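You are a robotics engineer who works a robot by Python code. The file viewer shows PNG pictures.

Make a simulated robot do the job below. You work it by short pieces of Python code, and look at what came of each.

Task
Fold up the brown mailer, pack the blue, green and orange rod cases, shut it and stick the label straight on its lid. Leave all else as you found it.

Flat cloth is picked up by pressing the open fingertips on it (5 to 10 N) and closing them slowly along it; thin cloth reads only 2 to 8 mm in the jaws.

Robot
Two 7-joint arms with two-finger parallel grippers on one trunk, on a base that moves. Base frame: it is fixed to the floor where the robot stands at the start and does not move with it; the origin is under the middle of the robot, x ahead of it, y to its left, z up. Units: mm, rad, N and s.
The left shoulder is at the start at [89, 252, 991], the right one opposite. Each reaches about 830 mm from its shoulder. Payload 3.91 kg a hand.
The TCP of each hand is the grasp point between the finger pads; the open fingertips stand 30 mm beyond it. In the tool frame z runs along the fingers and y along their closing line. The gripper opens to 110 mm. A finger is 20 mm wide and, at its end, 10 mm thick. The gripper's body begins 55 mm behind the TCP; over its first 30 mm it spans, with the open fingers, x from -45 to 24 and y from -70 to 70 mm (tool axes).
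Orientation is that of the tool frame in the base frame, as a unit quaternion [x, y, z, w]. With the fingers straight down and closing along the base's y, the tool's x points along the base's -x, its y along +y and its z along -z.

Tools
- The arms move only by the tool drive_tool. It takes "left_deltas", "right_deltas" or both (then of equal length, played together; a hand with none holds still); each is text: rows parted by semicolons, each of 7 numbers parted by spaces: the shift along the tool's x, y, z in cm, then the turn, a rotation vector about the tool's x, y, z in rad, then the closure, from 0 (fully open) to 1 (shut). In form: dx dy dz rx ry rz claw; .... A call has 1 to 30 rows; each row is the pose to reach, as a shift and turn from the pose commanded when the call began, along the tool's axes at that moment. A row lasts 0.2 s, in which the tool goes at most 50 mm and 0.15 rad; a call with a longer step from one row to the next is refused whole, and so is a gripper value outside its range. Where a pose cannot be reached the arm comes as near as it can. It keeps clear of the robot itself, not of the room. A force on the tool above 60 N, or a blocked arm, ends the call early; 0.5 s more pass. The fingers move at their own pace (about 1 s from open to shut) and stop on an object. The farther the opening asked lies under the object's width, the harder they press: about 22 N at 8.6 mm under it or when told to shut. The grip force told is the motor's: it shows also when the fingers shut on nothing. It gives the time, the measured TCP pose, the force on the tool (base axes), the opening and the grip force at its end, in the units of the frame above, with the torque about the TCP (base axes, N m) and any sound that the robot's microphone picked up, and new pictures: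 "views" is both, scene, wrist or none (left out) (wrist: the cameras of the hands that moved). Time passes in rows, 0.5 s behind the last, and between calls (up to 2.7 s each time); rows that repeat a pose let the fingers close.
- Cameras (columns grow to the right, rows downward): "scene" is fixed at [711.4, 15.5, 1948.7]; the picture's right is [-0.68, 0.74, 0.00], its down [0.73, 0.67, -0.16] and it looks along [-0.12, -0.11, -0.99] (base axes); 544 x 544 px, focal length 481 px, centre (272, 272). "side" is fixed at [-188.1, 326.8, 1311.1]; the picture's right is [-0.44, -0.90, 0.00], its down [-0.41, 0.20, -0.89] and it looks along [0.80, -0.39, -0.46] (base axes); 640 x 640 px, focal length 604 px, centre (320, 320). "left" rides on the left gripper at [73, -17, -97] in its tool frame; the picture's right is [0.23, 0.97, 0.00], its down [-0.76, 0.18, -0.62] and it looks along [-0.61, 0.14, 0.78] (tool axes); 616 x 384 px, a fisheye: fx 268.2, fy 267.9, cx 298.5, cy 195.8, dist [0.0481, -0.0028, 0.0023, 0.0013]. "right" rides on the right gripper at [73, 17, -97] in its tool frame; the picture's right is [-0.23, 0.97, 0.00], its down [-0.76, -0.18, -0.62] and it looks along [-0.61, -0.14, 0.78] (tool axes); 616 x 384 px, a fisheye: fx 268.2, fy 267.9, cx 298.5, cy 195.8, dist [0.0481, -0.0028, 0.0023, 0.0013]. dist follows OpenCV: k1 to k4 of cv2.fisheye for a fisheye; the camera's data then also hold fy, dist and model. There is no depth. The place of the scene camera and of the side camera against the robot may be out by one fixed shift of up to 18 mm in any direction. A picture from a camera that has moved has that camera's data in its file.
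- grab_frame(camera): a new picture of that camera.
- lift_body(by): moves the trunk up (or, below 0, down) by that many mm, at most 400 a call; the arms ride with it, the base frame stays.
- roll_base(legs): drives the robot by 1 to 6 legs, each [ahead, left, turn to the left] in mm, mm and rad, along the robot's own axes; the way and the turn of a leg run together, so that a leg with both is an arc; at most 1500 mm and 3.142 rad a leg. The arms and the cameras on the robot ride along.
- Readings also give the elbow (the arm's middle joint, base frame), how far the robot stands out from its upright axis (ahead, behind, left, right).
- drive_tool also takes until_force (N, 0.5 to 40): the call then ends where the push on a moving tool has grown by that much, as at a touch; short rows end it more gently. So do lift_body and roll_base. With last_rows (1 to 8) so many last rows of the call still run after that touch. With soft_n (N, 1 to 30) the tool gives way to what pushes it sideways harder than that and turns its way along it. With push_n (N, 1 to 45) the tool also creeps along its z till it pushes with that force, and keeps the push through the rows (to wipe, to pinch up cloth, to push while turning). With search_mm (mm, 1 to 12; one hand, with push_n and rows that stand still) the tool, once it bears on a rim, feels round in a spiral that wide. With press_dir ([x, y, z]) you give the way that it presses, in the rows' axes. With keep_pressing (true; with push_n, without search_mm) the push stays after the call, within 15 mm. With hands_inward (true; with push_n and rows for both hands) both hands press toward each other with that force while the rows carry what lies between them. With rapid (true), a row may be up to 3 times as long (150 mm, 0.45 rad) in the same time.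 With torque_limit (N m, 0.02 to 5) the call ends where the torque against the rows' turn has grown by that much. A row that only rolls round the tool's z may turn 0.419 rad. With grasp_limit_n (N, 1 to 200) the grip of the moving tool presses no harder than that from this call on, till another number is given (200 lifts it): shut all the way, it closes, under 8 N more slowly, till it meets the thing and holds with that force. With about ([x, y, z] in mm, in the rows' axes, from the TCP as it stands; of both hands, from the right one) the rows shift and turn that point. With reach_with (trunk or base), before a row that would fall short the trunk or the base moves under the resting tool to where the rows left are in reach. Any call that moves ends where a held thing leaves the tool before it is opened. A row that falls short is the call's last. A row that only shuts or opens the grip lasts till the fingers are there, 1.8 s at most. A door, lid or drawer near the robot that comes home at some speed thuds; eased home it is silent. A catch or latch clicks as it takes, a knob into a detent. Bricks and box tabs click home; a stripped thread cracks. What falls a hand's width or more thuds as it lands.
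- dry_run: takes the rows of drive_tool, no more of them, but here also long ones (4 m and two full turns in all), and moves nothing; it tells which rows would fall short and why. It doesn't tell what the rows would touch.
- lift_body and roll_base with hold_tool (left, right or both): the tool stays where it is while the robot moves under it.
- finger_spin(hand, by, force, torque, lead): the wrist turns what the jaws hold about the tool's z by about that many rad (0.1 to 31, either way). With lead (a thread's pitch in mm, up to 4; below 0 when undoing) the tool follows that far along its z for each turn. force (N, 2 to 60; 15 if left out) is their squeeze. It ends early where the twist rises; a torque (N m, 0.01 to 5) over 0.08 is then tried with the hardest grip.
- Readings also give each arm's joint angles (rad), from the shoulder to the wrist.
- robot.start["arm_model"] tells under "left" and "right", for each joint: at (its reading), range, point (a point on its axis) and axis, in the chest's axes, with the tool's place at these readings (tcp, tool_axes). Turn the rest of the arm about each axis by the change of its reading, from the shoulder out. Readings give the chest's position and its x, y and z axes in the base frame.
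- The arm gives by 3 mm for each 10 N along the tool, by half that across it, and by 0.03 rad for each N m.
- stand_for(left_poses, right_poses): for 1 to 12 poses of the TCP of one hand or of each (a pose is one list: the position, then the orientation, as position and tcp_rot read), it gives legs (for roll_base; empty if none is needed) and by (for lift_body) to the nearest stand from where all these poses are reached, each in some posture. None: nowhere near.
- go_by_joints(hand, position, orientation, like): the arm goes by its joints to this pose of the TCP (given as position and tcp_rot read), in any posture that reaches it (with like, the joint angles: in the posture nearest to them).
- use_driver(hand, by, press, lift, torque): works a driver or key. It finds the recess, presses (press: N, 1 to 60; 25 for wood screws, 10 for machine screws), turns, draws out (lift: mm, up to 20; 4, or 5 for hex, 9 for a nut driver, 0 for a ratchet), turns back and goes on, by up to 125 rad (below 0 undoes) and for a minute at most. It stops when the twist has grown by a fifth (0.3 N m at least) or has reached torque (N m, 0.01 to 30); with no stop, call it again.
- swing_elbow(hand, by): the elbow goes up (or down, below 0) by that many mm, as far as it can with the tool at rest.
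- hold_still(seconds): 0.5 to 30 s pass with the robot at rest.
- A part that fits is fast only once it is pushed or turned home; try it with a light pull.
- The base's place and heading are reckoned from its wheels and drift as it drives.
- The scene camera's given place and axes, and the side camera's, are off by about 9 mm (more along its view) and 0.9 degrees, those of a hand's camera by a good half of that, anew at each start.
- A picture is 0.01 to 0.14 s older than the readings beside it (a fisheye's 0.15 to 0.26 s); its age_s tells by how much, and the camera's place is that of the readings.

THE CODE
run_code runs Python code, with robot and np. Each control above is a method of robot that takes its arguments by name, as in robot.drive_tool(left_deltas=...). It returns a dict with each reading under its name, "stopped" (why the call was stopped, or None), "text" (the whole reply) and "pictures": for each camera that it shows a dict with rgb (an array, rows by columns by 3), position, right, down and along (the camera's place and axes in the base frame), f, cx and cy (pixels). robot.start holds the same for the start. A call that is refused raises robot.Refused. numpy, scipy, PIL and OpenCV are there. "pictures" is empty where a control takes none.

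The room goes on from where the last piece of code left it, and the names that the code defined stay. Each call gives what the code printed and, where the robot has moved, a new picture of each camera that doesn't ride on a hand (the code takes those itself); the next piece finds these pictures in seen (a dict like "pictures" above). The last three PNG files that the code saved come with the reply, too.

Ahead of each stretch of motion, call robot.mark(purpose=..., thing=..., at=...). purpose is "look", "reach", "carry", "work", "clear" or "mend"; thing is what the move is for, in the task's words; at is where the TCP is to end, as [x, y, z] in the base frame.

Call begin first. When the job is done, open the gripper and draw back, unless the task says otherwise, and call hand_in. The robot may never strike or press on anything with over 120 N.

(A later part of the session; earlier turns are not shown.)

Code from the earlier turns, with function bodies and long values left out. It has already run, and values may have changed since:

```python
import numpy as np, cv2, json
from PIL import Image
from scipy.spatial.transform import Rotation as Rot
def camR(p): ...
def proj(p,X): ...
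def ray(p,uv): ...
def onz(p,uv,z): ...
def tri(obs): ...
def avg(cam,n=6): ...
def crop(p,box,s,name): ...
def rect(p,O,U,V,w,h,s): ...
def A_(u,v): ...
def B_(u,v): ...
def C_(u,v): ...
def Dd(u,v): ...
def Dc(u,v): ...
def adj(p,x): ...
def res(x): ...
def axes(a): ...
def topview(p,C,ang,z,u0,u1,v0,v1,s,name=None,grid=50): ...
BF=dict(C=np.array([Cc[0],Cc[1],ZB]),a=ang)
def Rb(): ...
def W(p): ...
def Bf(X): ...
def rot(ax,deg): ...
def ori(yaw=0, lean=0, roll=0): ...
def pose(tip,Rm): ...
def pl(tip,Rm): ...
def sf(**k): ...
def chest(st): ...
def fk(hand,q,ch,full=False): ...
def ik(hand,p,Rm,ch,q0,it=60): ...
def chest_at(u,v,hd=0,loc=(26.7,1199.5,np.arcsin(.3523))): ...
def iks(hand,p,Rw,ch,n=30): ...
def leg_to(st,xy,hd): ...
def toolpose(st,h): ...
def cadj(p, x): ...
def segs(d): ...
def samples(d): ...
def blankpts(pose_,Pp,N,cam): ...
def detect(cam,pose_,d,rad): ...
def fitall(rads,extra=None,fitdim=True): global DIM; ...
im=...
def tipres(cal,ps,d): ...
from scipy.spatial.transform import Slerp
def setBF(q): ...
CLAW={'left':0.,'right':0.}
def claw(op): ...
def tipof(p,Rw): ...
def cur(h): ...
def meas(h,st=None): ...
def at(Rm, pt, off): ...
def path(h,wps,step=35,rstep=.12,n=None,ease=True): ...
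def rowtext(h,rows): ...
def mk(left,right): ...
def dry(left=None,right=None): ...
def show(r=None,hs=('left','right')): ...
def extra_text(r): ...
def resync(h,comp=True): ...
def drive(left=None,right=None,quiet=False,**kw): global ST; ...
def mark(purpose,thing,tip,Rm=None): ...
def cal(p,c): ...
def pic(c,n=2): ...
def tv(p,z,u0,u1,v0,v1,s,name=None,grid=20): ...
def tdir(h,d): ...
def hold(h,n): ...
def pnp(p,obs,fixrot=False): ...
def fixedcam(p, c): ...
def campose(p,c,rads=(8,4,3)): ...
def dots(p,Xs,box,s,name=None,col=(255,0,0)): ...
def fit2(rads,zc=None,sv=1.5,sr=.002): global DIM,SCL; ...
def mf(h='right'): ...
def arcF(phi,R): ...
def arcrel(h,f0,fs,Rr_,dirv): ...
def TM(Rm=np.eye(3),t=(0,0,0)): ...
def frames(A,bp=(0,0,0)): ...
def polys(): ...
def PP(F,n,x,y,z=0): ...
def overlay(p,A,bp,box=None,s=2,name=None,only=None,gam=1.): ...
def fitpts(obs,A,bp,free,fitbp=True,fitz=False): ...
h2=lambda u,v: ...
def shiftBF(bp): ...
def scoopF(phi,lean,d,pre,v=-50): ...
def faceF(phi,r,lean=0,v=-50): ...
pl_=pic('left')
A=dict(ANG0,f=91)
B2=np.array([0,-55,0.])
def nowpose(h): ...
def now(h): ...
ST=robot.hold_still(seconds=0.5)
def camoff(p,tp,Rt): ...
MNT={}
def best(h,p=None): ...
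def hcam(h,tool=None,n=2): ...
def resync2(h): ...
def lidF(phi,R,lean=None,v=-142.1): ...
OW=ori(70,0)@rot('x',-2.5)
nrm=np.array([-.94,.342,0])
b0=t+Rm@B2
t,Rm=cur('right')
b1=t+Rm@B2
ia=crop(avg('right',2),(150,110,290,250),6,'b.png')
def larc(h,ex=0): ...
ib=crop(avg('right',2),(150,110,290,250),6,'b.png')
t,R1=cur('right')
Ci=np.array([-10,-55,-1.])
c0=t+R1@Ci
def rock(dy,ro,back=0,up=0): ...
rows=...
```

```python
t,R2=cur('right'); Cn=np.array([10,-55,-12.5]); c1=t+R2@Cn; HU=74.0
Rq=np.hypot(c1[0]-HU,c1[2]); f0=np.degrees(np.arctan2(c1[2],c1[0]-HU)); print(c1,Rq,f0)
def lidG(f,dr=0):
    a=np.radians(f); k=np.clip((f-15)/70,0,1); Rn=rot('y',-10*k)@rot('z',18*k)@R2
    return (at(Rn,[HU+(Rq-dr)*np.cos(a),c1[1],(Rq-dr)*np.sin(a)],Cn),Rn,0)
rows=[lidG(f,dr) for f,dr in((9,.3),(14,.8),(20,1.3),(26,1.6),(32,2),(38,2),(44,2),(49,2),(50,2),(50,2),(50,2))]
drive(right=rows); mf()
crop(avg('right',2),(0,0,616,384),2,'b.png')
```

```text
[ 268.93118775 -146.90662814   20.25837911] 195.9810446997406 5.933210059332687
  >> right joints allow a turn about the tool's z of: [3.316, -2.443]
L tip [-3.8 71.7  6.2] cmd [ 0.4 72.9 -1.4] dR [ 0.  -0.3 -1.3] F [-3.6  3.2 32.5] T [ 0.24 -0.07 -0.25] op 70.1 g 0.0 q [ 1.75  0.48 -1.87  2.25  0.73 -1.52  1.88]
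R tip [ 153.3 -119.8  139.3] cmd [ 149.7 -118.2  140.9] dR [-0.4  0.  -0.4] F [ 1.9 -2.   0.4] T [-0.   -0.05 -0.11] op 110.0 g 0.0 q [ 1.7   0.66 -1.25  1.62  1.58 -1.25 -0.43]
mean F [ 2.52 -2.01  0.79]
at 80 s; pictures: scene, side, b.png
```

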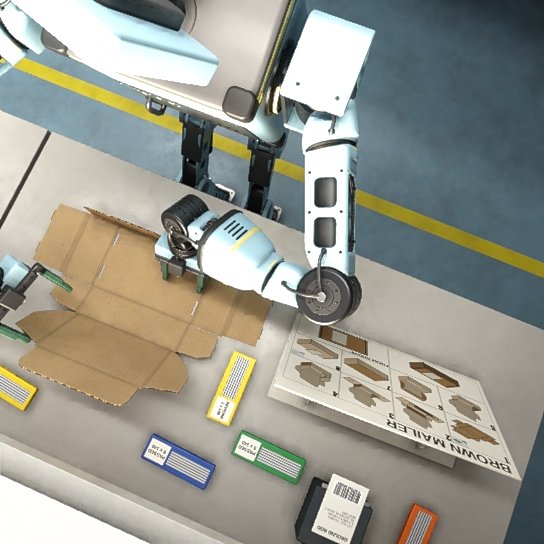

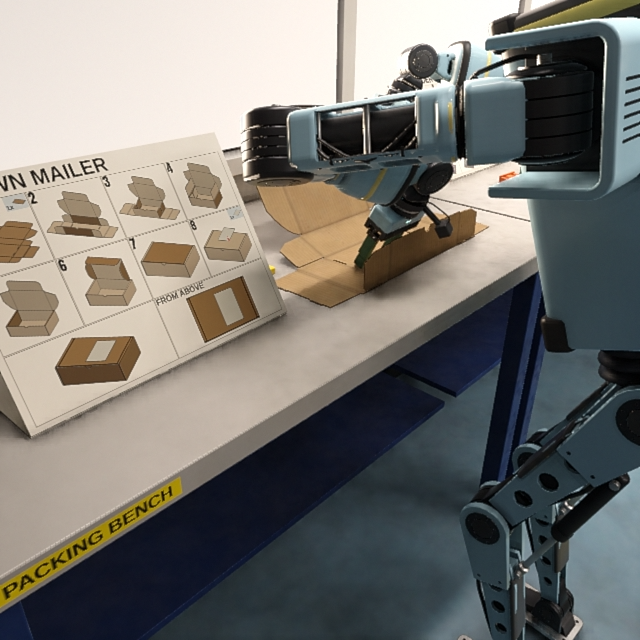

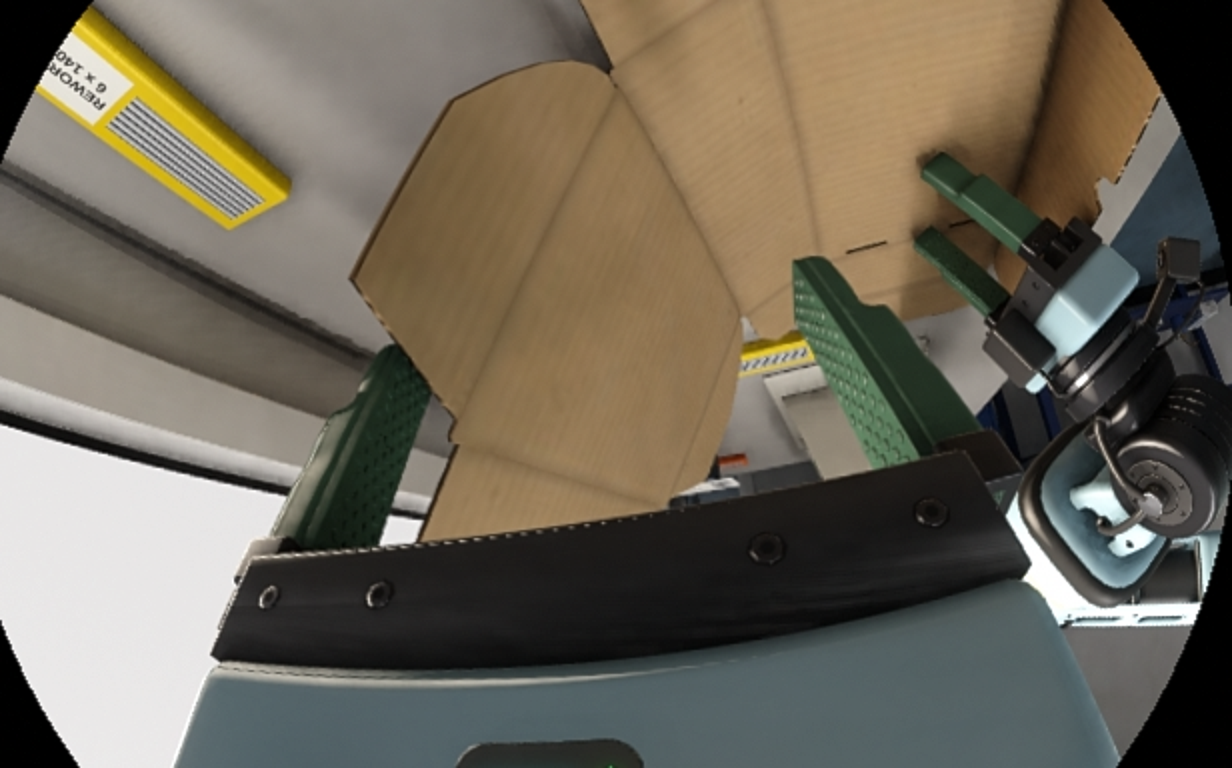

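```python
pr_=hcam('right'); sc_=fixedcam(avg('scene',2),'scene'); sd_=fixedcam(avg('side',2),'side')
obs=[(pr_,'wR',(63.5,119.5),h2(352,281)),(pr_,'wR',(63.5,66),h2(449,102)),(pr_,'lid',(148.8,-110),h2(452,441)),(pr_,'b',(74,-110),h2(611,73)),(pr_,'b',(74,110),h2(742,317)),(pr_,'lid',(148.8,110),h2(672,505)),(pr_,'base',(56,113.4),h2(847,251)),(pr_,'base',(24.5,113.4),h2(886,243)),(pr_,'f',(72.8,117),h2(1,1))][:-1]
obs+=[(pr_,'f',(72.8,11),h2(1098,180))]
A,BP=fitpts(obs,dict(A,b=35,lid=25),np.zeros(3),['b','lid','wR'])
overlay(pr_,A,BP,name='a.png'); overlay(sc_,A,BP,(10,170,310,470),4,'b.png');
```

```text
bp [-0.4  1.1 -0.7] dz -0.0 {'b': 22.8, 'lid': 38.9, 'wR': 7.6} res [ 0.4 -0.9 -0.2 -1.1 -0.   0.6 -0.8  6.2 -2.6 -2.1 -1.7  2.  -1.3 -0.3
 -0.4 -1.6  7.7  1.9]
at 80 s; pictures: a.png, b.png
```

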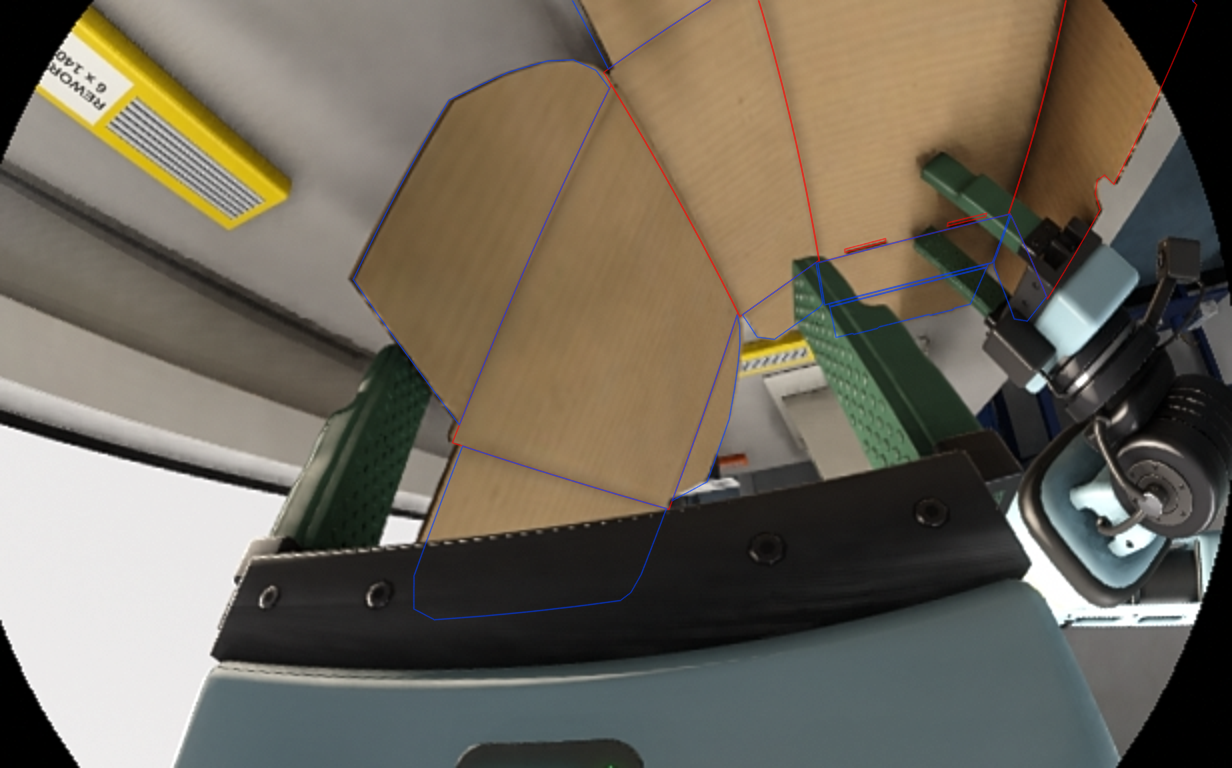

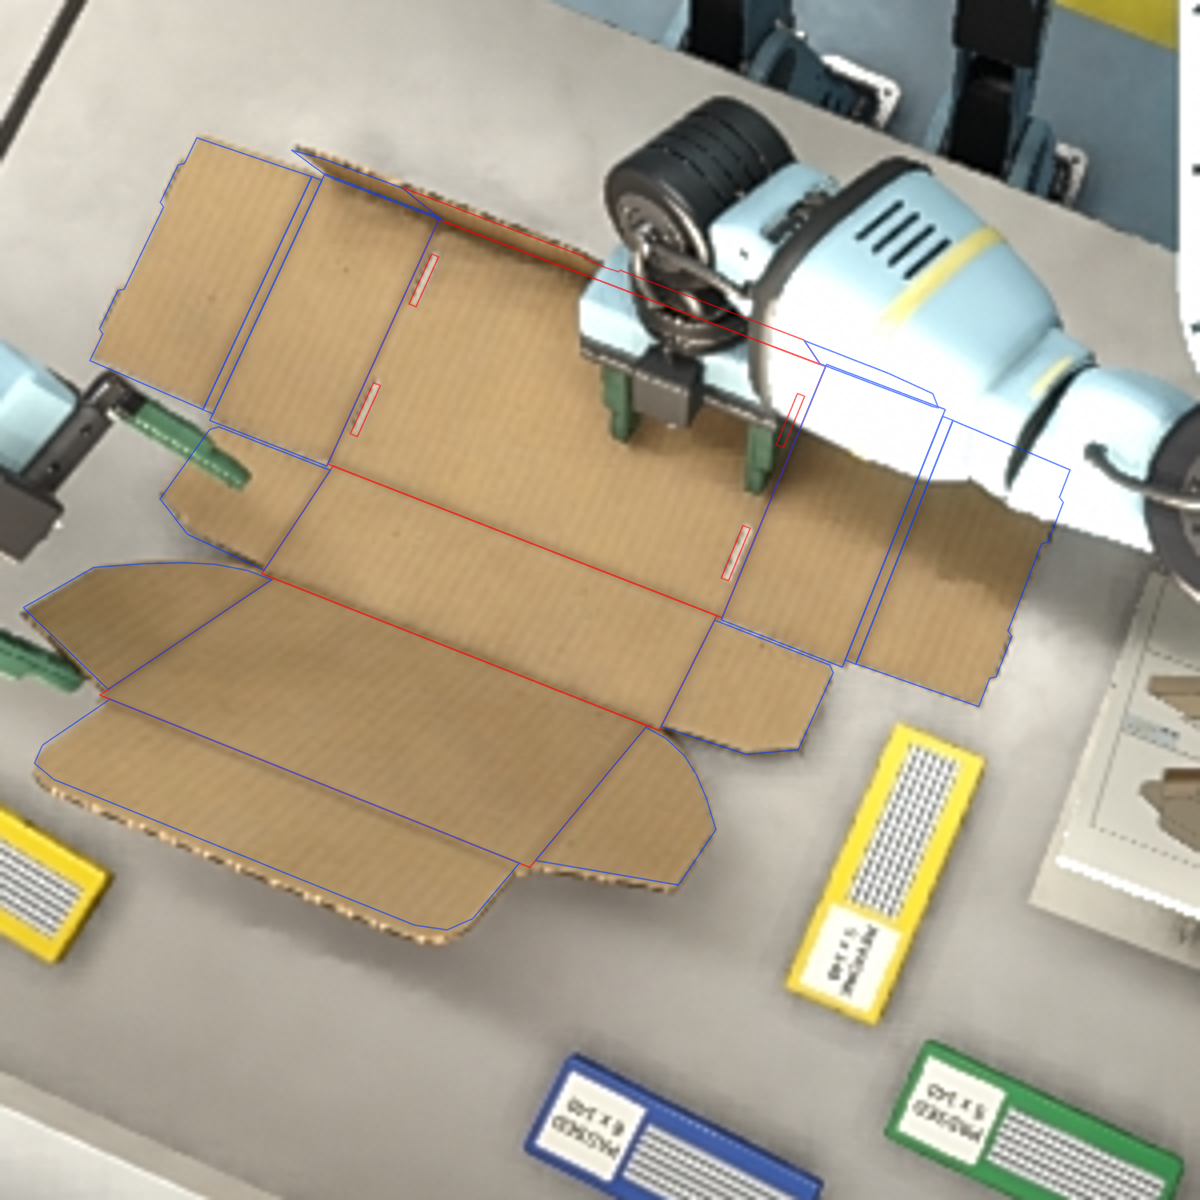

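```python
from matplotlib.path import Path as MPath
from scipy.spatial import cKDTree
def boxpts(x0,x1,y0,y1,z0,z1,st=5):
    g=[np.linspace(a,b,max(2,int(abs(b-a)/st)+1)) for a,b in((x0,x1),(y0,y1),(z0,z1))]
    X,Y,Z=np.meshgrid(*g,indexing='ij'); m=np.zeros(X.shape,bool); m[[0,-1]]=1; m[:,[0,-1]]=1; m[:,:,[0,-1]]=1
    return np.c_[X[m],Y[m],Z[m]]
def handparts(h,op,st=4):
    o=op/2; g=-1 if h=='left' else 1; Pn={}
    for s,n in((1,'fin+'),(-1,'fin-')):
        Pn[n]=np.r_[boxpts(-10,10,s*o,s*(o+10),8,30,st),boxpts(-11,11,s*o,s*(o+15),-48,8,st)]
    Pn['body']=np.r_[boxpts(-24,24,-64,64,-100,-55,st),boxpts(-13,13,o-2,o+15,-66,-48,st),boxpts(-13,13,-o+2,-o-15,-66,-48,st)]
    Pn['motor']=boxpts(-46,-24,-18,18,-98,-57,st)
    th=np.linspace(0,2*np.pi,50); Pn['collar']=np.array([[40*np.cos(a),40*np.sin(a),z] for a in th for z in np.arange(-150,-99,6)])
    Pn['wrist']=np.array([[62*np.cos(a)*np.cos(e),62*np.sin(a)*np.cos(e),-190+62*np.sin(e)] for a in th for e in np.linspace(-1.5,1.5,24)])
    cp,cR=MNT[h]; Pn['cam']=np.r_[boxpts(-14,14,-14,14,-27,0,st)@cR.T+cp,np.linspace(cp-14*cR[:,2],[35,g*8,-128],14)]
    return Pn
def handcloud(h,tip,Rm,op,st=4): return {k:(v-[0,0,30])@Rm.T+tip for k,v in handparts(h,op,st).items()}
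def segdist(Pq,q):
    q=np.array(q,float); a=q; b=np.roll(q,-1,0); ab=b-a
    t=np.clip(((Pq[:,None]-a)*ab).sum(2)/(ab*ab).sum(1),0,1); return np.linalg.norm(Pq[:,None]-a-t[...,None]*ab,axis=2).min(1)
def clear(h,tip,Rm,op,A,bp=(0,0,0),other=None,lim=10,skip=()):
    F=frames(A,bp); out={}; hc=handcloud(h,np.asarray(tip,float),Rm,op); PL=polys()
    for part,X in hc.items():
        if X[:,2].min()+1<lim: out[part+'/bench']=X[:,2].min()+1
        for n,pl_ in PL.items():
            if n in skip: continue
            Lc=(X-F[n][:3,3])@F[n][:3,:3]; m=np.abs(Lc[:,2])<lim+2
            if not m.any(): continue
            Lc=Lc[m]; ins=MPath(np.array(pl_[0]+[pl_[0][0]])).contains_points(Lc[:,:2]); sd=segdist(Lc[:,:2],pl_[0])
            d=np.hypot(np.where(ins,0,sd),np.maximum(np.abs(Lc[:,2])-1.4,0)).min()
            if d<lim: out[part+'/'+n]=d
    if other is not None:
        T=cKDTree(np.concatenate(list(other.values())))
        for part,X in hc.items():
            d=T.query(X,distance_upper_bound=30)[0].min()
            if d<25: out[part+'/other']=d
    return {k:round(float(v),1) for k,v in out.items()}
tl,Rl=meas('left'); im=np.array(Image.fromarray(pr_['rgb']).crop((440,50,616,330)).resize((704,1120),Image.BICUBIC))
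for k,X in handcloud('left',tl,Rl,70,12).items():
    for uv in proj(pr_,X@Rb().T+BF['C']): cv2.circle(im,tuple(int(t) for t in(uv-[440,50])*4),1,(255,0,0),-1)
im2=dots(sd_,[],(300,150,470,310),7)
for k,X in handcloud('left',tl,Rl,70,12).items():
    for uv in proj(sd_,X@Rb().T+BF['C']): cv2.circle(im2,tuple(int(t) for t in(uv-[300,150])*7),1,(255,0,0),-1)
Image.fromarray(np.hstack([im,im2])).save('a.png')
F=frames(A,BP); t,Rm=cur('right'); tm,_=meas('right')
print('pad tip in lid frame',np.linalg.inv(F['lid'])@np.r_[tm+Rm@B2,1], (F['lid'][:3,:3].T@Rm).round(2), 'cmd-meas',t-tm)
```

```text
Traceback (most recent call last):
  File "code60", line 2, in <module>
    from matplotlib.path import Path as MPath
ModuleNotFoundError: No module named 'matplotlib'
at 80 s; pictures: none, as the robot has not moved
```

```python
from scipy.spatial import cKDTree
def inside(Pq,q):
    q=np.array(q,float); a=q; b=np.roll(q,-1,0); x=Pq[:,0:1]; y=Pq[:,1:2]
    c=((a[:,1]>y)!=(b[:,1]>y))&(x<(b[:,0]-a[:,0])*(y-a[:,1])/(b[:,1]-a[:,1]+1e-12)+a[:,0]); return c.sum(1)%2==1
def boxpts(x0,x1,y0,y1,z0,z1,st=5):
    g=[np.linspace(a,b,max(2,int(abs(b-a)/st)+1)) for a,b in((x0,x1),(y0,y1),(z0,z1))]
    X,Y,Z=np.meshgrid(*g,indexing='ij'); m=np.zeros(X.shape,bool); m[[0,-1]]=1; m[:,[0,-1]]=1; m[:,:,[0,-1]]=1
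    return np.c_[X[m],Y[m],Z[m]]
def handparts(h,op,st=4):
    o=op/2; g=-1 if h=='left' else 1; Pn={}
    for s,n in((1,'fin+'),(-1,'fin-')):
        Pn[n]=np.r_[boxpts(-10,10,s*o,s*(o+10),8,30,st),boxpts(-11,11,s*o,s*(o+15),-48,8,st)]
    Pn['body']=np.r_[boxpts(-24,24,-64,64,-100,-55,st),boxpts(-13,13,o-2,o+15,-66,-48,st),boxpts(-13,13,-o+2,-o-15,-66,-48,st)]
    Pn['motor']=boxpts(-46,-24,-18,18,-98,-57,st)
    th=np.linspace(0,2*np.pi,50); Pn['collar']=np.array([[40*np.cos(a),40*np.sin(a),z] for a in th for z in np.arange(-150,-99,6)])
    Pn['wrist']=np.array([[62*np.cos(a)*np.cos(e),62*np.sin(a)*np.cos(e),-190+62*np.sin(e)] for a in th for e in np.linspace(-1.5,1.5,24)])
    cp,cR=MNT[h]; Pn['cam']=np.r_[boxpts(-14,14,-14,14,-27,0,st)@cR.T+cp,np.linspace(cp-14*cR[:,2],[35,g*8,-128],14)]
    return Pn
def handcloud(h,tip,Rm,op,st=4): return {k:(v-[0,0,30])@Rm.T+tip for k,v in handparts(h,op,st).items()}
def segdist(Pq,q):
    q=np.array(q,float); a=q; b=np.roll(q,-1,0); ab=b-a
    t=np.clip(((Pq[:,None]-a)*ab).sum(2)/(ab*ab).sum(1),0,1); return np.linalg.norm(Pq[:,None]-a-t[...,None]*ab,axis=2).min(1)
def clear(h,tip,Rm,op,A,bp=(0,0,0),other=None,lim=10,skip=()):
    F=frames(A,bp); out={}; hc=handcloud(h,np.asarray(tip,float),Rm,op); PL=polys()
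    for part,X in hc.items():
        if X[:,2].min()+1<lim: out[part+'/bench']=X[:,2].min()+1
        for n,pl_ in PL.items():
            if n in skip: continue
            Lc=(X-F[n][:3,3])@F[n][:3,:3]; m=np.abs(Lc[:,2])<lim+2
            if not m.any(): continue
            Lc=Lc[m]; ins=inside(Lc[:,:2],pl_[0]); sd=segdist(Lc[:,:2],pl_[0])
            d=np.hypot(np.where(ins,0,sd),np.maximum(np.abs(Lc[:,2])-1.4,0)).min()
            if d<lim: out[part+'/'+n]=d
    if other is not None:
        T=cKDTree(np.concatenate(list(other.values())))
        for part,X in hc.items():
            d=T.query(X,distance_upper_bound=30)[0].min()
            if d<25: out[part+'/other']=d
    return {k:round(float(v),1) for k,v in out.items()}
tl,Rl=meas('left'); im=np.array(Image.fromarray(pr_['rgb']).crop((440,50,616,330)).resize((704,1120),Image.BICUBIC))
for k,X in handcloud('left',tl,Rl,70,12).items():
    for uv in proj(pr_,X@Rb().T+BF['C']): cv2.circle(im,tuple(int(t) for t in(uv-[440,50])*4),1,(255,0,0),-1)
im2=dots(sd_,[],(300,150,470,310),7)
for k,X in handcloud('left',tl,Rl,70,12).items():
    for uv in proj(sd_,X@Rb().T+BF['C']): cv2.circle(im2,tuple(int(t) for t in(uv-[300,150])*7),1,(255,0,0),-1)
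Image.fromarray(np.hstack([im,im2])).save('a.png')
F=frames(A,BP); t,Rm=cur('right'); tm,_=meas('right')
print('pad tip in lid frame',np.linalg.inv(F['lid'])@np.r_[tm+Rm@B2,1], (F['lid'][:3,:3].T@Rm).round(2), 'cmd-meas',t-tm)
```

```text
pad tip in lid frame [ 130.04047872 -132.49340419   -3.26264204    1.        ] [[-0.55 -0.5  -0.67]
 [-0.83  0.25  0.49]
 [-0.08  0.83 -0.55]] cmd-meas [-3.55628392  1.59722521  1.59459803]
at 80 s; pictures: a.png
```

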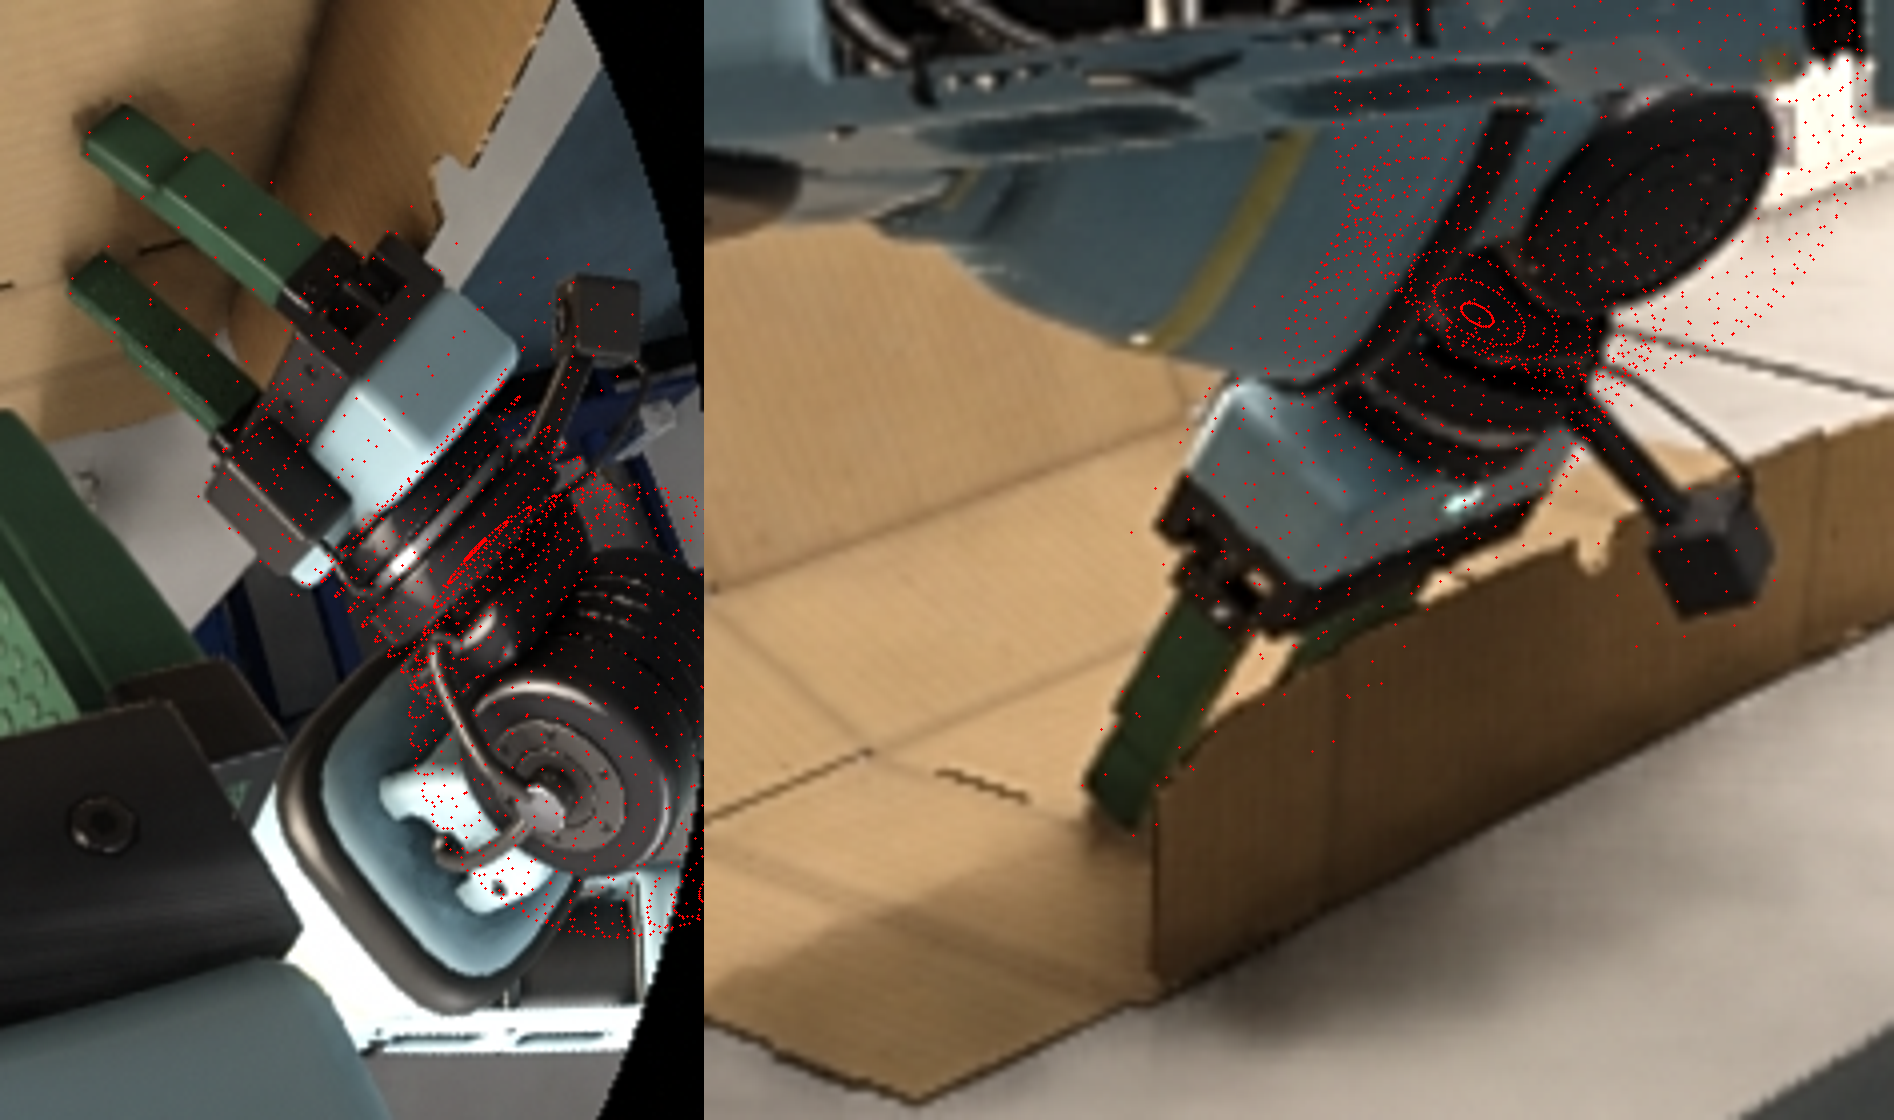

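```python
def strad(psi,rho,toe):
    # straddling the plane that stands at psi about the v axis, hand coming from the right
    s=np.array([np.cos(np.radians(psi)),0,np.sin(np.radians(psi))]); n=np.array([-s[2],0,s[0]]); v=np.array([0,1.,0])
    z=(-s*np.cos(np.radians(rho))+v*np.sin(np.radians(rho)))*np.cos(np.radians(toe))+n*np.sin(np.radians(toe))
    y=n-z*(n@z); y/=np.linalg.norm(y); return np.c_[np.cross(y,z),y,z]
def stick(psi,el,out):
    s=np.array([np.cos(np.radians(psi)),0,np.sin(np.radians(psi))]); n=np.array([-s[2],0,s[0]]); v=np.array([0,1.,0])
    z=(-s*np.sin(np.radians(el))+v*np.cos(np.radians(el)))*np.cos(np.radians(out))+n*np.sin(np.radians(out))
    x=n-z*(n@z); x/=np.linalg.norm(x); return np.c_[x,np.cross(z,x),z]
LC=handcloud('left',tl,Rl,70,6)
for b,th in((23,39),(50,30),(75,28)):
    A2=dict(A,b=b,lid=th,wR=3); F=frames(A2,BP)
    for rho in(62,70):
        Rm=strad(b+th,rho,8); tip=at(Rm,PP(F,'lid',50,-106,-1.6),B2)
        print(b,th,rho,clear('right',tip,Rm,110,A2,BP,LC), ik('right',*pose(tip,Rm),chest(ST),ST['right_joint angles'])[0].round(2))
for b,th,psi in((70,20,80),(100,-2,85),(133,-35,85)):
    A2=dict(A,b=b,lid=th,wR=3); F=frames(A2,BP)
    for rho,r_ in((55,58),(60,58),(60,66),(64,66)):
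        Rm=strad(psi,rho,8); tip=at(Rm,PP(F,'b',r_,-111,-1.6),[0,-30,0])
        print('wall',b,rho,r_,clear('right',tip,Rm,60,A2,BP,LC,lim=16))
for b,th,psi in((46,20,66),(55,20,72),(100,-2,90),(133,-35,90)):
    A2=dict(A,b=b,lid=th,wR=3); F=frames(A2,BP)
    Rm=stick(psi,38,15); tip=at(Rm,PP(F,'b',58,-100,-1.6),[10,0,0])
    print('stick',b,clear('right',tip,Rm,0,A2,BP,LC,lim=16),ik('right',*pose(tip,Rm),chest(ST),ST['right_joint angles'])[0].round(2))
```

```text
23 39 62 {'fin-/lid': 0.1, 'fin-/wR': 0.3, 'body/wR': 0.0} [ 1.34  0.46 -0.86  1.03  2.13 -1.62 -0.94]
23 39 70 {'fin-/lid': 0.2, 'fin-/wR': 0.6, 'body/wR': 5.2} [ 1.24  0.45 -0.74  1.06  2.15 -1.58 -0.96]
50 30 62 {'fin-/lid': 0.1, 'fin-/wR': 0.3, 'body/wR': 0.0} [ 1.24  0.66 -0.85  1.49  2.08 -1.37 -1.  ]
50 30 70 {'fin-/lid': 0.2, 'fin-/wR': 0.7, 'body/wR': 5.5} [ 1.13  0.63 -0.73  1.47  2.12 -1.37 -1.07]
75 28 62 {'fin-/lid': 0.1, 'fin-/wR': 0.3, 'body/wR': 0.0} [ 1.13  0.88 -0.88  1.89  1.96 -1.04 -1.18]
75 28 70 {'fin-/lid': 0.2, 'fin-/wR': 0.7, 'body/wR': 5.7} [ 0.99  0.82 -0.74  1.83  2.05 -1.09 -1.33]
wall 70 55 58 {'fin-/b': 0.0, 'fin-/lid': 3.2, 'fin-/ebR': 0.0, 'fin-/wR': 1.9, 'body/wR': 1.2, 'motor/wR': 0.0}
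wall 70 60 58 {'fin-/b': 0.0, 'fin-/lid': 4.2, 'fin-/ebR': 0.1, 'fin-/wR': 2.5, 'body/wR': 8.9, 'motor/wR': 0.0}
wall 70 60 66 {'fin-/b': 0.0, 'fin-/lid': 0.0, 'fin-/ebR': 1.1, 'fin-/wR': 0.3, 'body/wR': 5.1, 'motor/wR': 0.0}
wall 70 64 66 {'fin-/b': 0.0, 'fin-/lid': 0.0, 'fin-/ebR': 1.0, 'fin-/wR': 0.1, 'body/wR': 11.2, 'motor/wR': 0.3}
wall 100 55 58 {'fin-/b': 0.0, 'fin-/lid': 6.1, 'fin-/ebR': 0.0, 'fin-/wR': 7.1, 'body/wR': 1.1, 'motor/wR': 0.0}
wall 100 60 58 {'fin-/b': 0.0, 'fin-/lid': 6.1, 'fin-/ebR': 0.0, 'fin-/wR': 7.4, 'body/wR': 8.9, 'motor/wR': 0.0}
wall 100 60 66 {'fin-/b': 0.0, 'fin-/lid': 2.3, 'fin-/ebR': 0.0, 'fin-/wR': 3.5, 'body/wR': 4.9, 'motor/wR': 0.0}
wall 100 64 66 {'fin-/b': 0.0, 'fin-/lid': 2.4, 'fin-/ebR': 0.0, 'fin-/wR': 3.5, 'body/wR': 11.0, 'motor/wR': 0.0}
wall 133 55 58 {'fin-/b': 0.0, 'fin-/lid': 11.1, 'fin-/ebR': 0.0, 'fin-/wR': 12.2, 'body/wR': 0.0, 'motor/wR': 0.0}
wall 133 60 58 {'fin-/b': 0.0, 'fin-/lid': 11.0, 'fin-/ebR': 0.0, 'fin-/wR': 12.1, 'body/wR': 6.8, 'motor/wR': 0.0}
wall 133 60 66 {'fin-/b': 0.0, 'fin-/lid': 5.2, 'fin-/ebR': 0.0, 'fin-/wR': 6.0, 'body/wR': 3.7, 'motor/wR': 0.0}
wall 133 64 66 {'fin-/b': 0.0, 'fin-/lid': 5.3, 'fin-/ebR': 0.0, 'fin-/wR': 5.8, 'body/wR': 9.8, 'motor/wR': 0.1}
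stick 46 {'fin+/b': 0.0, 'fin+/lid': 0.0, 'fin+/ebR': 1.3, 'fin+/wR': 0.0, 'fin-/b': 0.2, 'fin-/lid': 5.5, 'fin-/ebR': 1.3, 'fin-/wR': 3.1, 'body/bench': 14.8, 'body/wR': 4.6} [ 1.46  0.24 -1.05  0.59  2.07 -1.77  0.35]
stick 55 {'fin+/b': 0.0, 'fin+/lid': 0.0, 'fin+/ebR': 1.6, 'fin+/wR': 0.9, 'fin-/b': 0.2, 'fin-/lid': 5.7, 'fin-/ebR': 1.6, 'fin-/wR': 4.1, 'body/wR': 9.9} [ 1.43  0.35 -1.06  0.85  2.07 -1.65  0.4 ]
stick 100 {'fin+/b': 0.2, 'fin+/lid': 5.5, 'fin+/ebR': 7.4, 'fin+/wR': 8.2, 'fin-/b': 0.0, 'fin-/lid': 9.4, 'fin-/ebR': 3.9, 'fin-/wR': 9.9} [ 1.33  0.62 -1.07  1.44  1.98 -1.34  0.45]
stick 133 {'fin+/b': 0.2, 'fin+/lid': 10.4, 'fin+/ebR': 10.7, 'fin+/wR': 14.4, 'fin-/b': 0.0, 'fin-/lid': 13.6, 'fin-/ebR': 3.0, 'fin-/wR': 14.7, 'cam/wR': 14.2} [ 1.27  0.68 -1.08  1.56  1.96 -1.27  0.47]
at 80 s; pictures: none, as the robot has not moved
```

```python
off=np.array([-2,1,1.]); t,Rc=cur('right')
def onlid(b,th,s,v,n,Rm=None,rho=72,toe=8):
    F=frames(dict(A,b=b,lid=th),BP); Rm=strad(b+th,rho,toe) if Rm is None else Rm
    return (at(Rm,PP(F,'lid',s,v,n)+off,B2),Rm,110)
Rt_=strad(62,72,8); sl=Slerp([0,1],Rot.from_matrix([Rc,Rt_]))
wps=[onlid(23,39,122,-131,-5,sl(.3).as_matrix()),onlid(23,39,110,-127,-5,sl(.6).as_matrix()),onlid(24,38,92,-119,-3.5,sl(.88).as_matrix()),onlid(26,37,68,-110,-2),onlid(32,34,52,-106,-1.6)]
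for w_,(b,th) in zip(wps,((23,39),(23,39),(24,38),(26,37),(32,34))): print(clear('right',w_[0]-off,w_[1],110,dict(A,b=b,lid=th,wR=5),BP,LC))
wps+=[onlid(b,30,48,-106,-1.6) for b in(45,60,75,90)]
pr=path('right',wps,step=22,rstep=.12); pr+=[pr[-1]]*2; print(len(pr)); dry(right=pr)
mark('work','back wall and lid of the brown mailer',*wps[-1][:2])
drive(right=pr); mf()
crop(avg('right',2),(0,0,616,384),2,'b.png')
```

```text
{'fin-/wR': 1.2}
{'fin-/wR': 2.3}
{'fin-/lid': 5.4, 'fin-/wR': 2.2}
{'fin-/lid': 0.6, 'fin-/wR': 0.7}
{'fin-/lid': 0.2, 'fin-/wR': 0.9, 'body/wR': 7.6}
24
every row is in reach
  >> right joints allow a turn about the tool's z of: [5.236, -1.396]
L tip [-3.8 71.7  6.2] cmd [ 0.4 72.9 -1.4] dR [-0.1 -0.3 -1.2] F [-3.1  2.1 32.4] T [ 0.22 -0.1  -0.24] op 70.1 g 0.0 q [ 1.75  0.48 -1.87  2.25  0.73 -1.52  1.88]
R tip [   3.  -111.7   91.5] cmd [   1.5 -111.8   91.8] dR [ 0. -0.  0.] F [ 1.8 -0.   0.4] T [ 0.05 -0.04 -0.07] op 110.0 g 0.0 q [ 0.89  0.92 -0.79  1.96  2.05 -0.88 -1.66]
mean F [1.96 0.21 1.01]
at 85 s; pictures: scene, side, b.png
```

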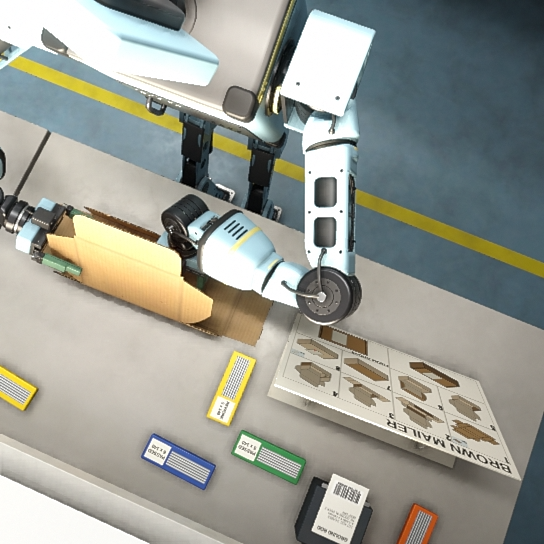

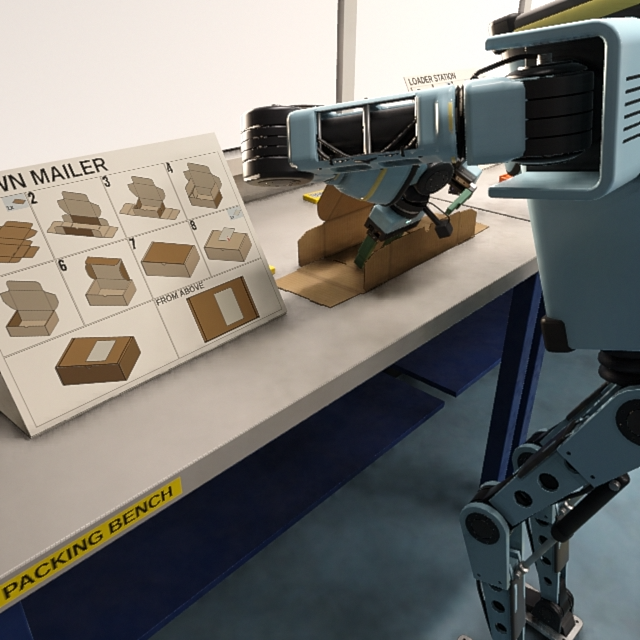

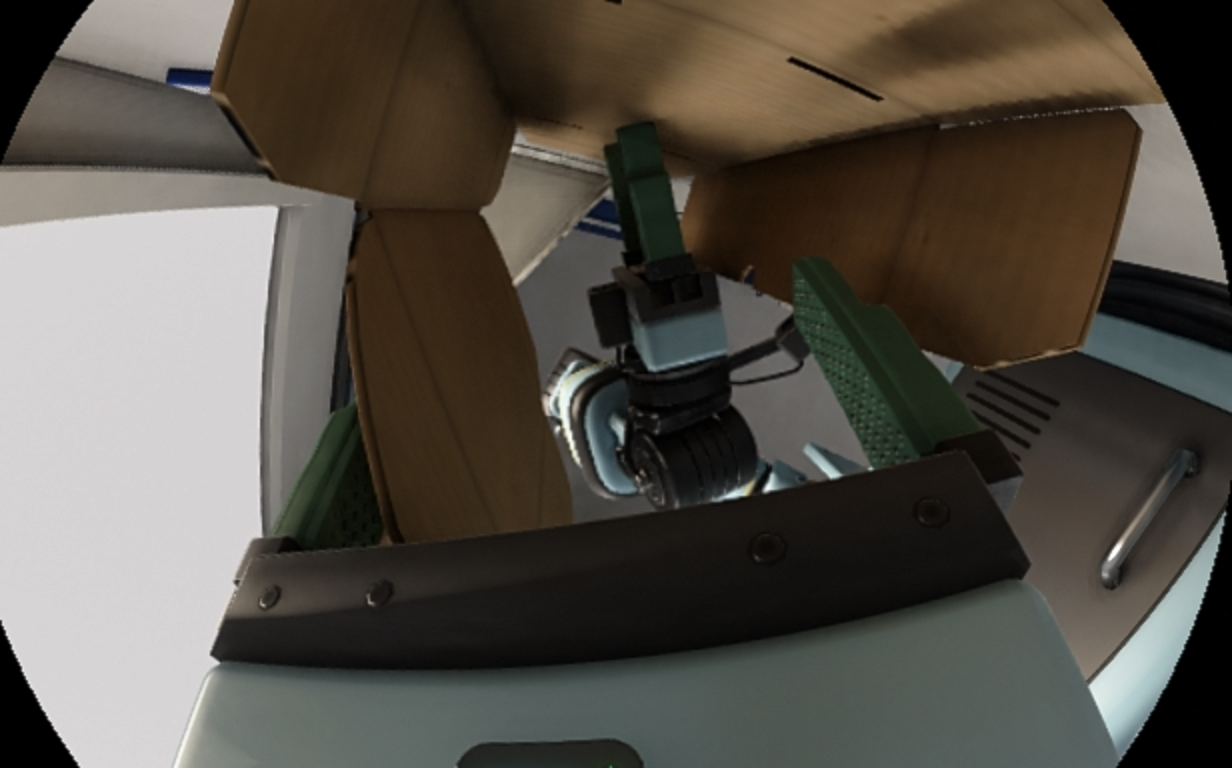

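```python
off=np.array([-.7,0,.3])
Ar=dict(A,b=58,lid=20,wR=3); F=frames(Ar,BP)
Rs0=strad(80,72,8); Rs1=stick(76,38,15); sl=Slerp([0,1],Rot.from_matrix([Rs0,Rs1]))
w1=onlid(74,26,48,-106,-1.6); w2=onlid(58,20,52,-125,-6,Rs0); w3=onlid(58,20,70,-195,-12,Rs0)
wps=[w1,w2,w3,(PP(F,'lid',70,-215,5),sl(.35).as_matrix(),70),(PP(F,'lid',55,-200,-32),sl(.75).as_matrix(),15),(at(Rs1,PP(F,'b',62,-115,-20),[10,0,0]),Rs1,0)]
pr=path('right',wps,step=35,rstep=.135); print(len(pr))
for i,(t,Rm,c) in enumerate(pr):
    if i>5:
        for b in(52,64): print(i,b,clear('right',t,Rm,110*(1-c),dict(Ar,b=b),BP,LC,lim=8))
dry(right=pr)
```

```text
26
6 52 {'fin-/lid': 6.0, 'fin-/wR': 0.0}
6 64 {}
7 52 {'fin-/wR': 0.0}
7 64 {}
8 52 {'fin-/wR': 0.0}
8 64 {}
9 52 {}
9 64 {}
10 52 {}
10 64 {}
11 52 {}
11 64 {}
12 52 {}
12 64 {}
13 52 {}
13 64 {}
14 52 {}
14 64 {}
15 52 {}
15 64 {}
16 52 {}
16 64 {}
17 52 {}
17 64 {}
18 52 {}
18 64 {}
19 52 {}
19 64 {}
20 52 {}
20 64 {}
21 52 {}
21 64 {}
22 52 {}
22 64 {}
23 52 {}
23 64 {}
24 52 {'body/wR': 7.7}
24 64 {}
25 52 {}
25 64 {}
every row is in reach
at 85 s; pictures: scene, side
```

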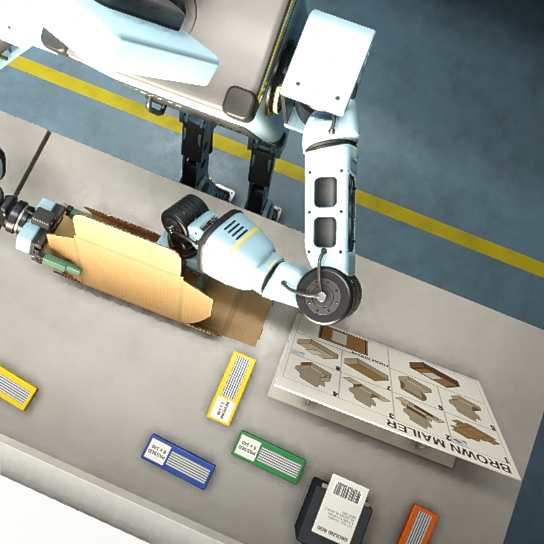

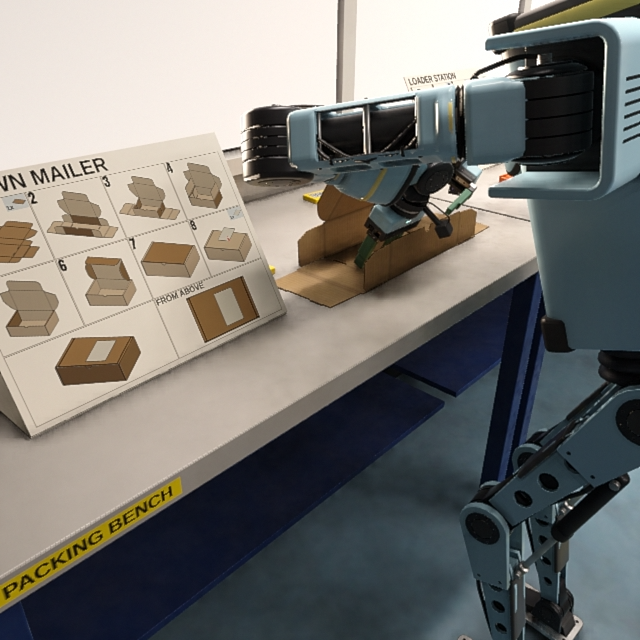

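```python
mark('reach','back wall of the brown mailer',*wps[-1][:2])
drive(right=pr,quiet=True)
mark('work','brown mailer (hold its base down)',[0,72,4],ori(0,15))
t,Rm=cur('left'); e=t+Rm@[10,0,0]; rows=[]
for l in(-4,-8,-12,-12): Rn=rot('y',-l)@Rm; rows.append((at(Rn,e,[10,0,0]),Rn,CLAW['left']))
drive(left=rows,push_n=36,keep_pressing=True,press_dir=tdir('left',[0,0,-1]))
```

```text
>> right joints allow a turn about the tool's z of: [2.967, -3.316]
  >> left joints allow a turn about the tool's z of: [5.061, -1.92]
L tip [-0.7 71.7  4.5] cmd [ 1.3 71.  -6.6] dR [0. 0. 0.] F [-2.9  4.8 37.9] T [ 0.15  0.14 -0.19] op 70.1 g 0.1 q [ 1.76  0.5  -1.79  2.13  1.02 -1.43  1.71]
R tip [ 133.1 -113.7   36.9] cmd [ 133.1 -113.4   38.4] dR [-0.1  0.2  0. ] F [ 0.6 -0.9  0.5] T [ 0.02 -0.01  0.  ] op 0.0 g 16.9 q [ 1.53  0.37 -1.3   0.75  2.24 -1.6   0.24]
at 92 s; pictures: scene, side
```

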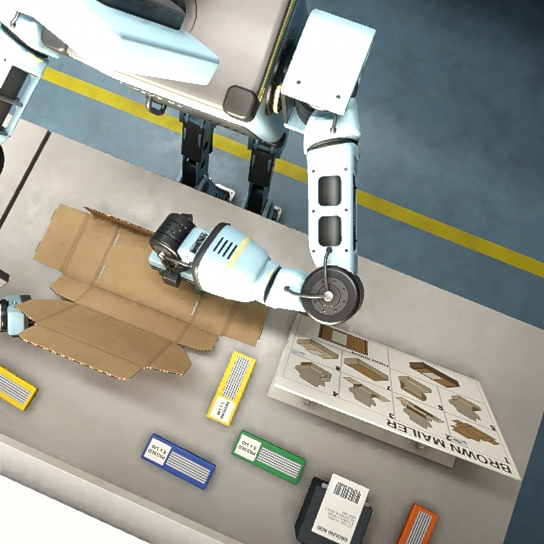

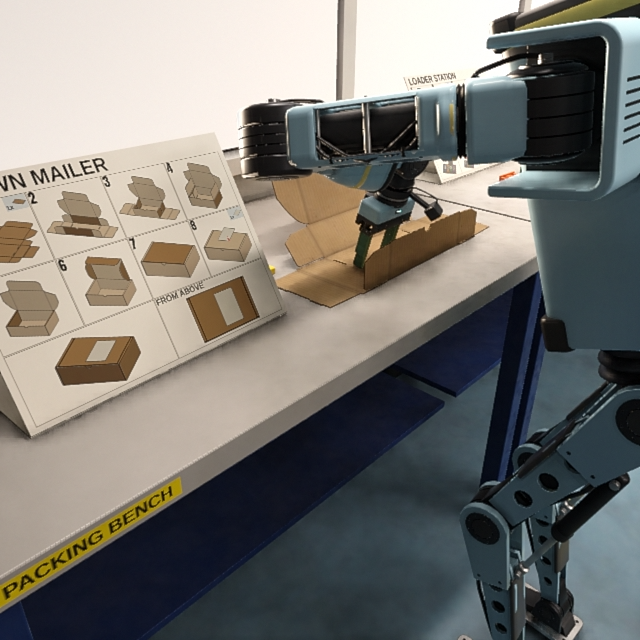

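```python
def looks(A,BP,hs=('right',),sbox=(10,170,310,470)):
    global pr_,pl_,sc_,sd_
    sc_=fixedcam(avg('scene',2),'scene'); sd_=fixedcam(avg('side',2),'side')
    a=overlay(sc_,A,BP,sbox,4); b=overlay(sd_,A,BP,(250,90,510,330),5)
    Image.fromarray(a).save('a.png'); Image.fromarray(b).save('b.png'); ims=[]
    if 'right' in hs: pr_=hcam('right'); ims.append(overlay(pr_,A,BP,gam=.8))
    if 'left' in hs: pl_=hcam('left'); ims.append(overlay(pl_,A,BP,gam=.8))
    if ims: Image.fromarray(np.vstack(ims)).save('c.png')
A=dict(Ar); looks(A,BP)
```

```text
at 92 s; pictures: a.png, b.png, c.png
```

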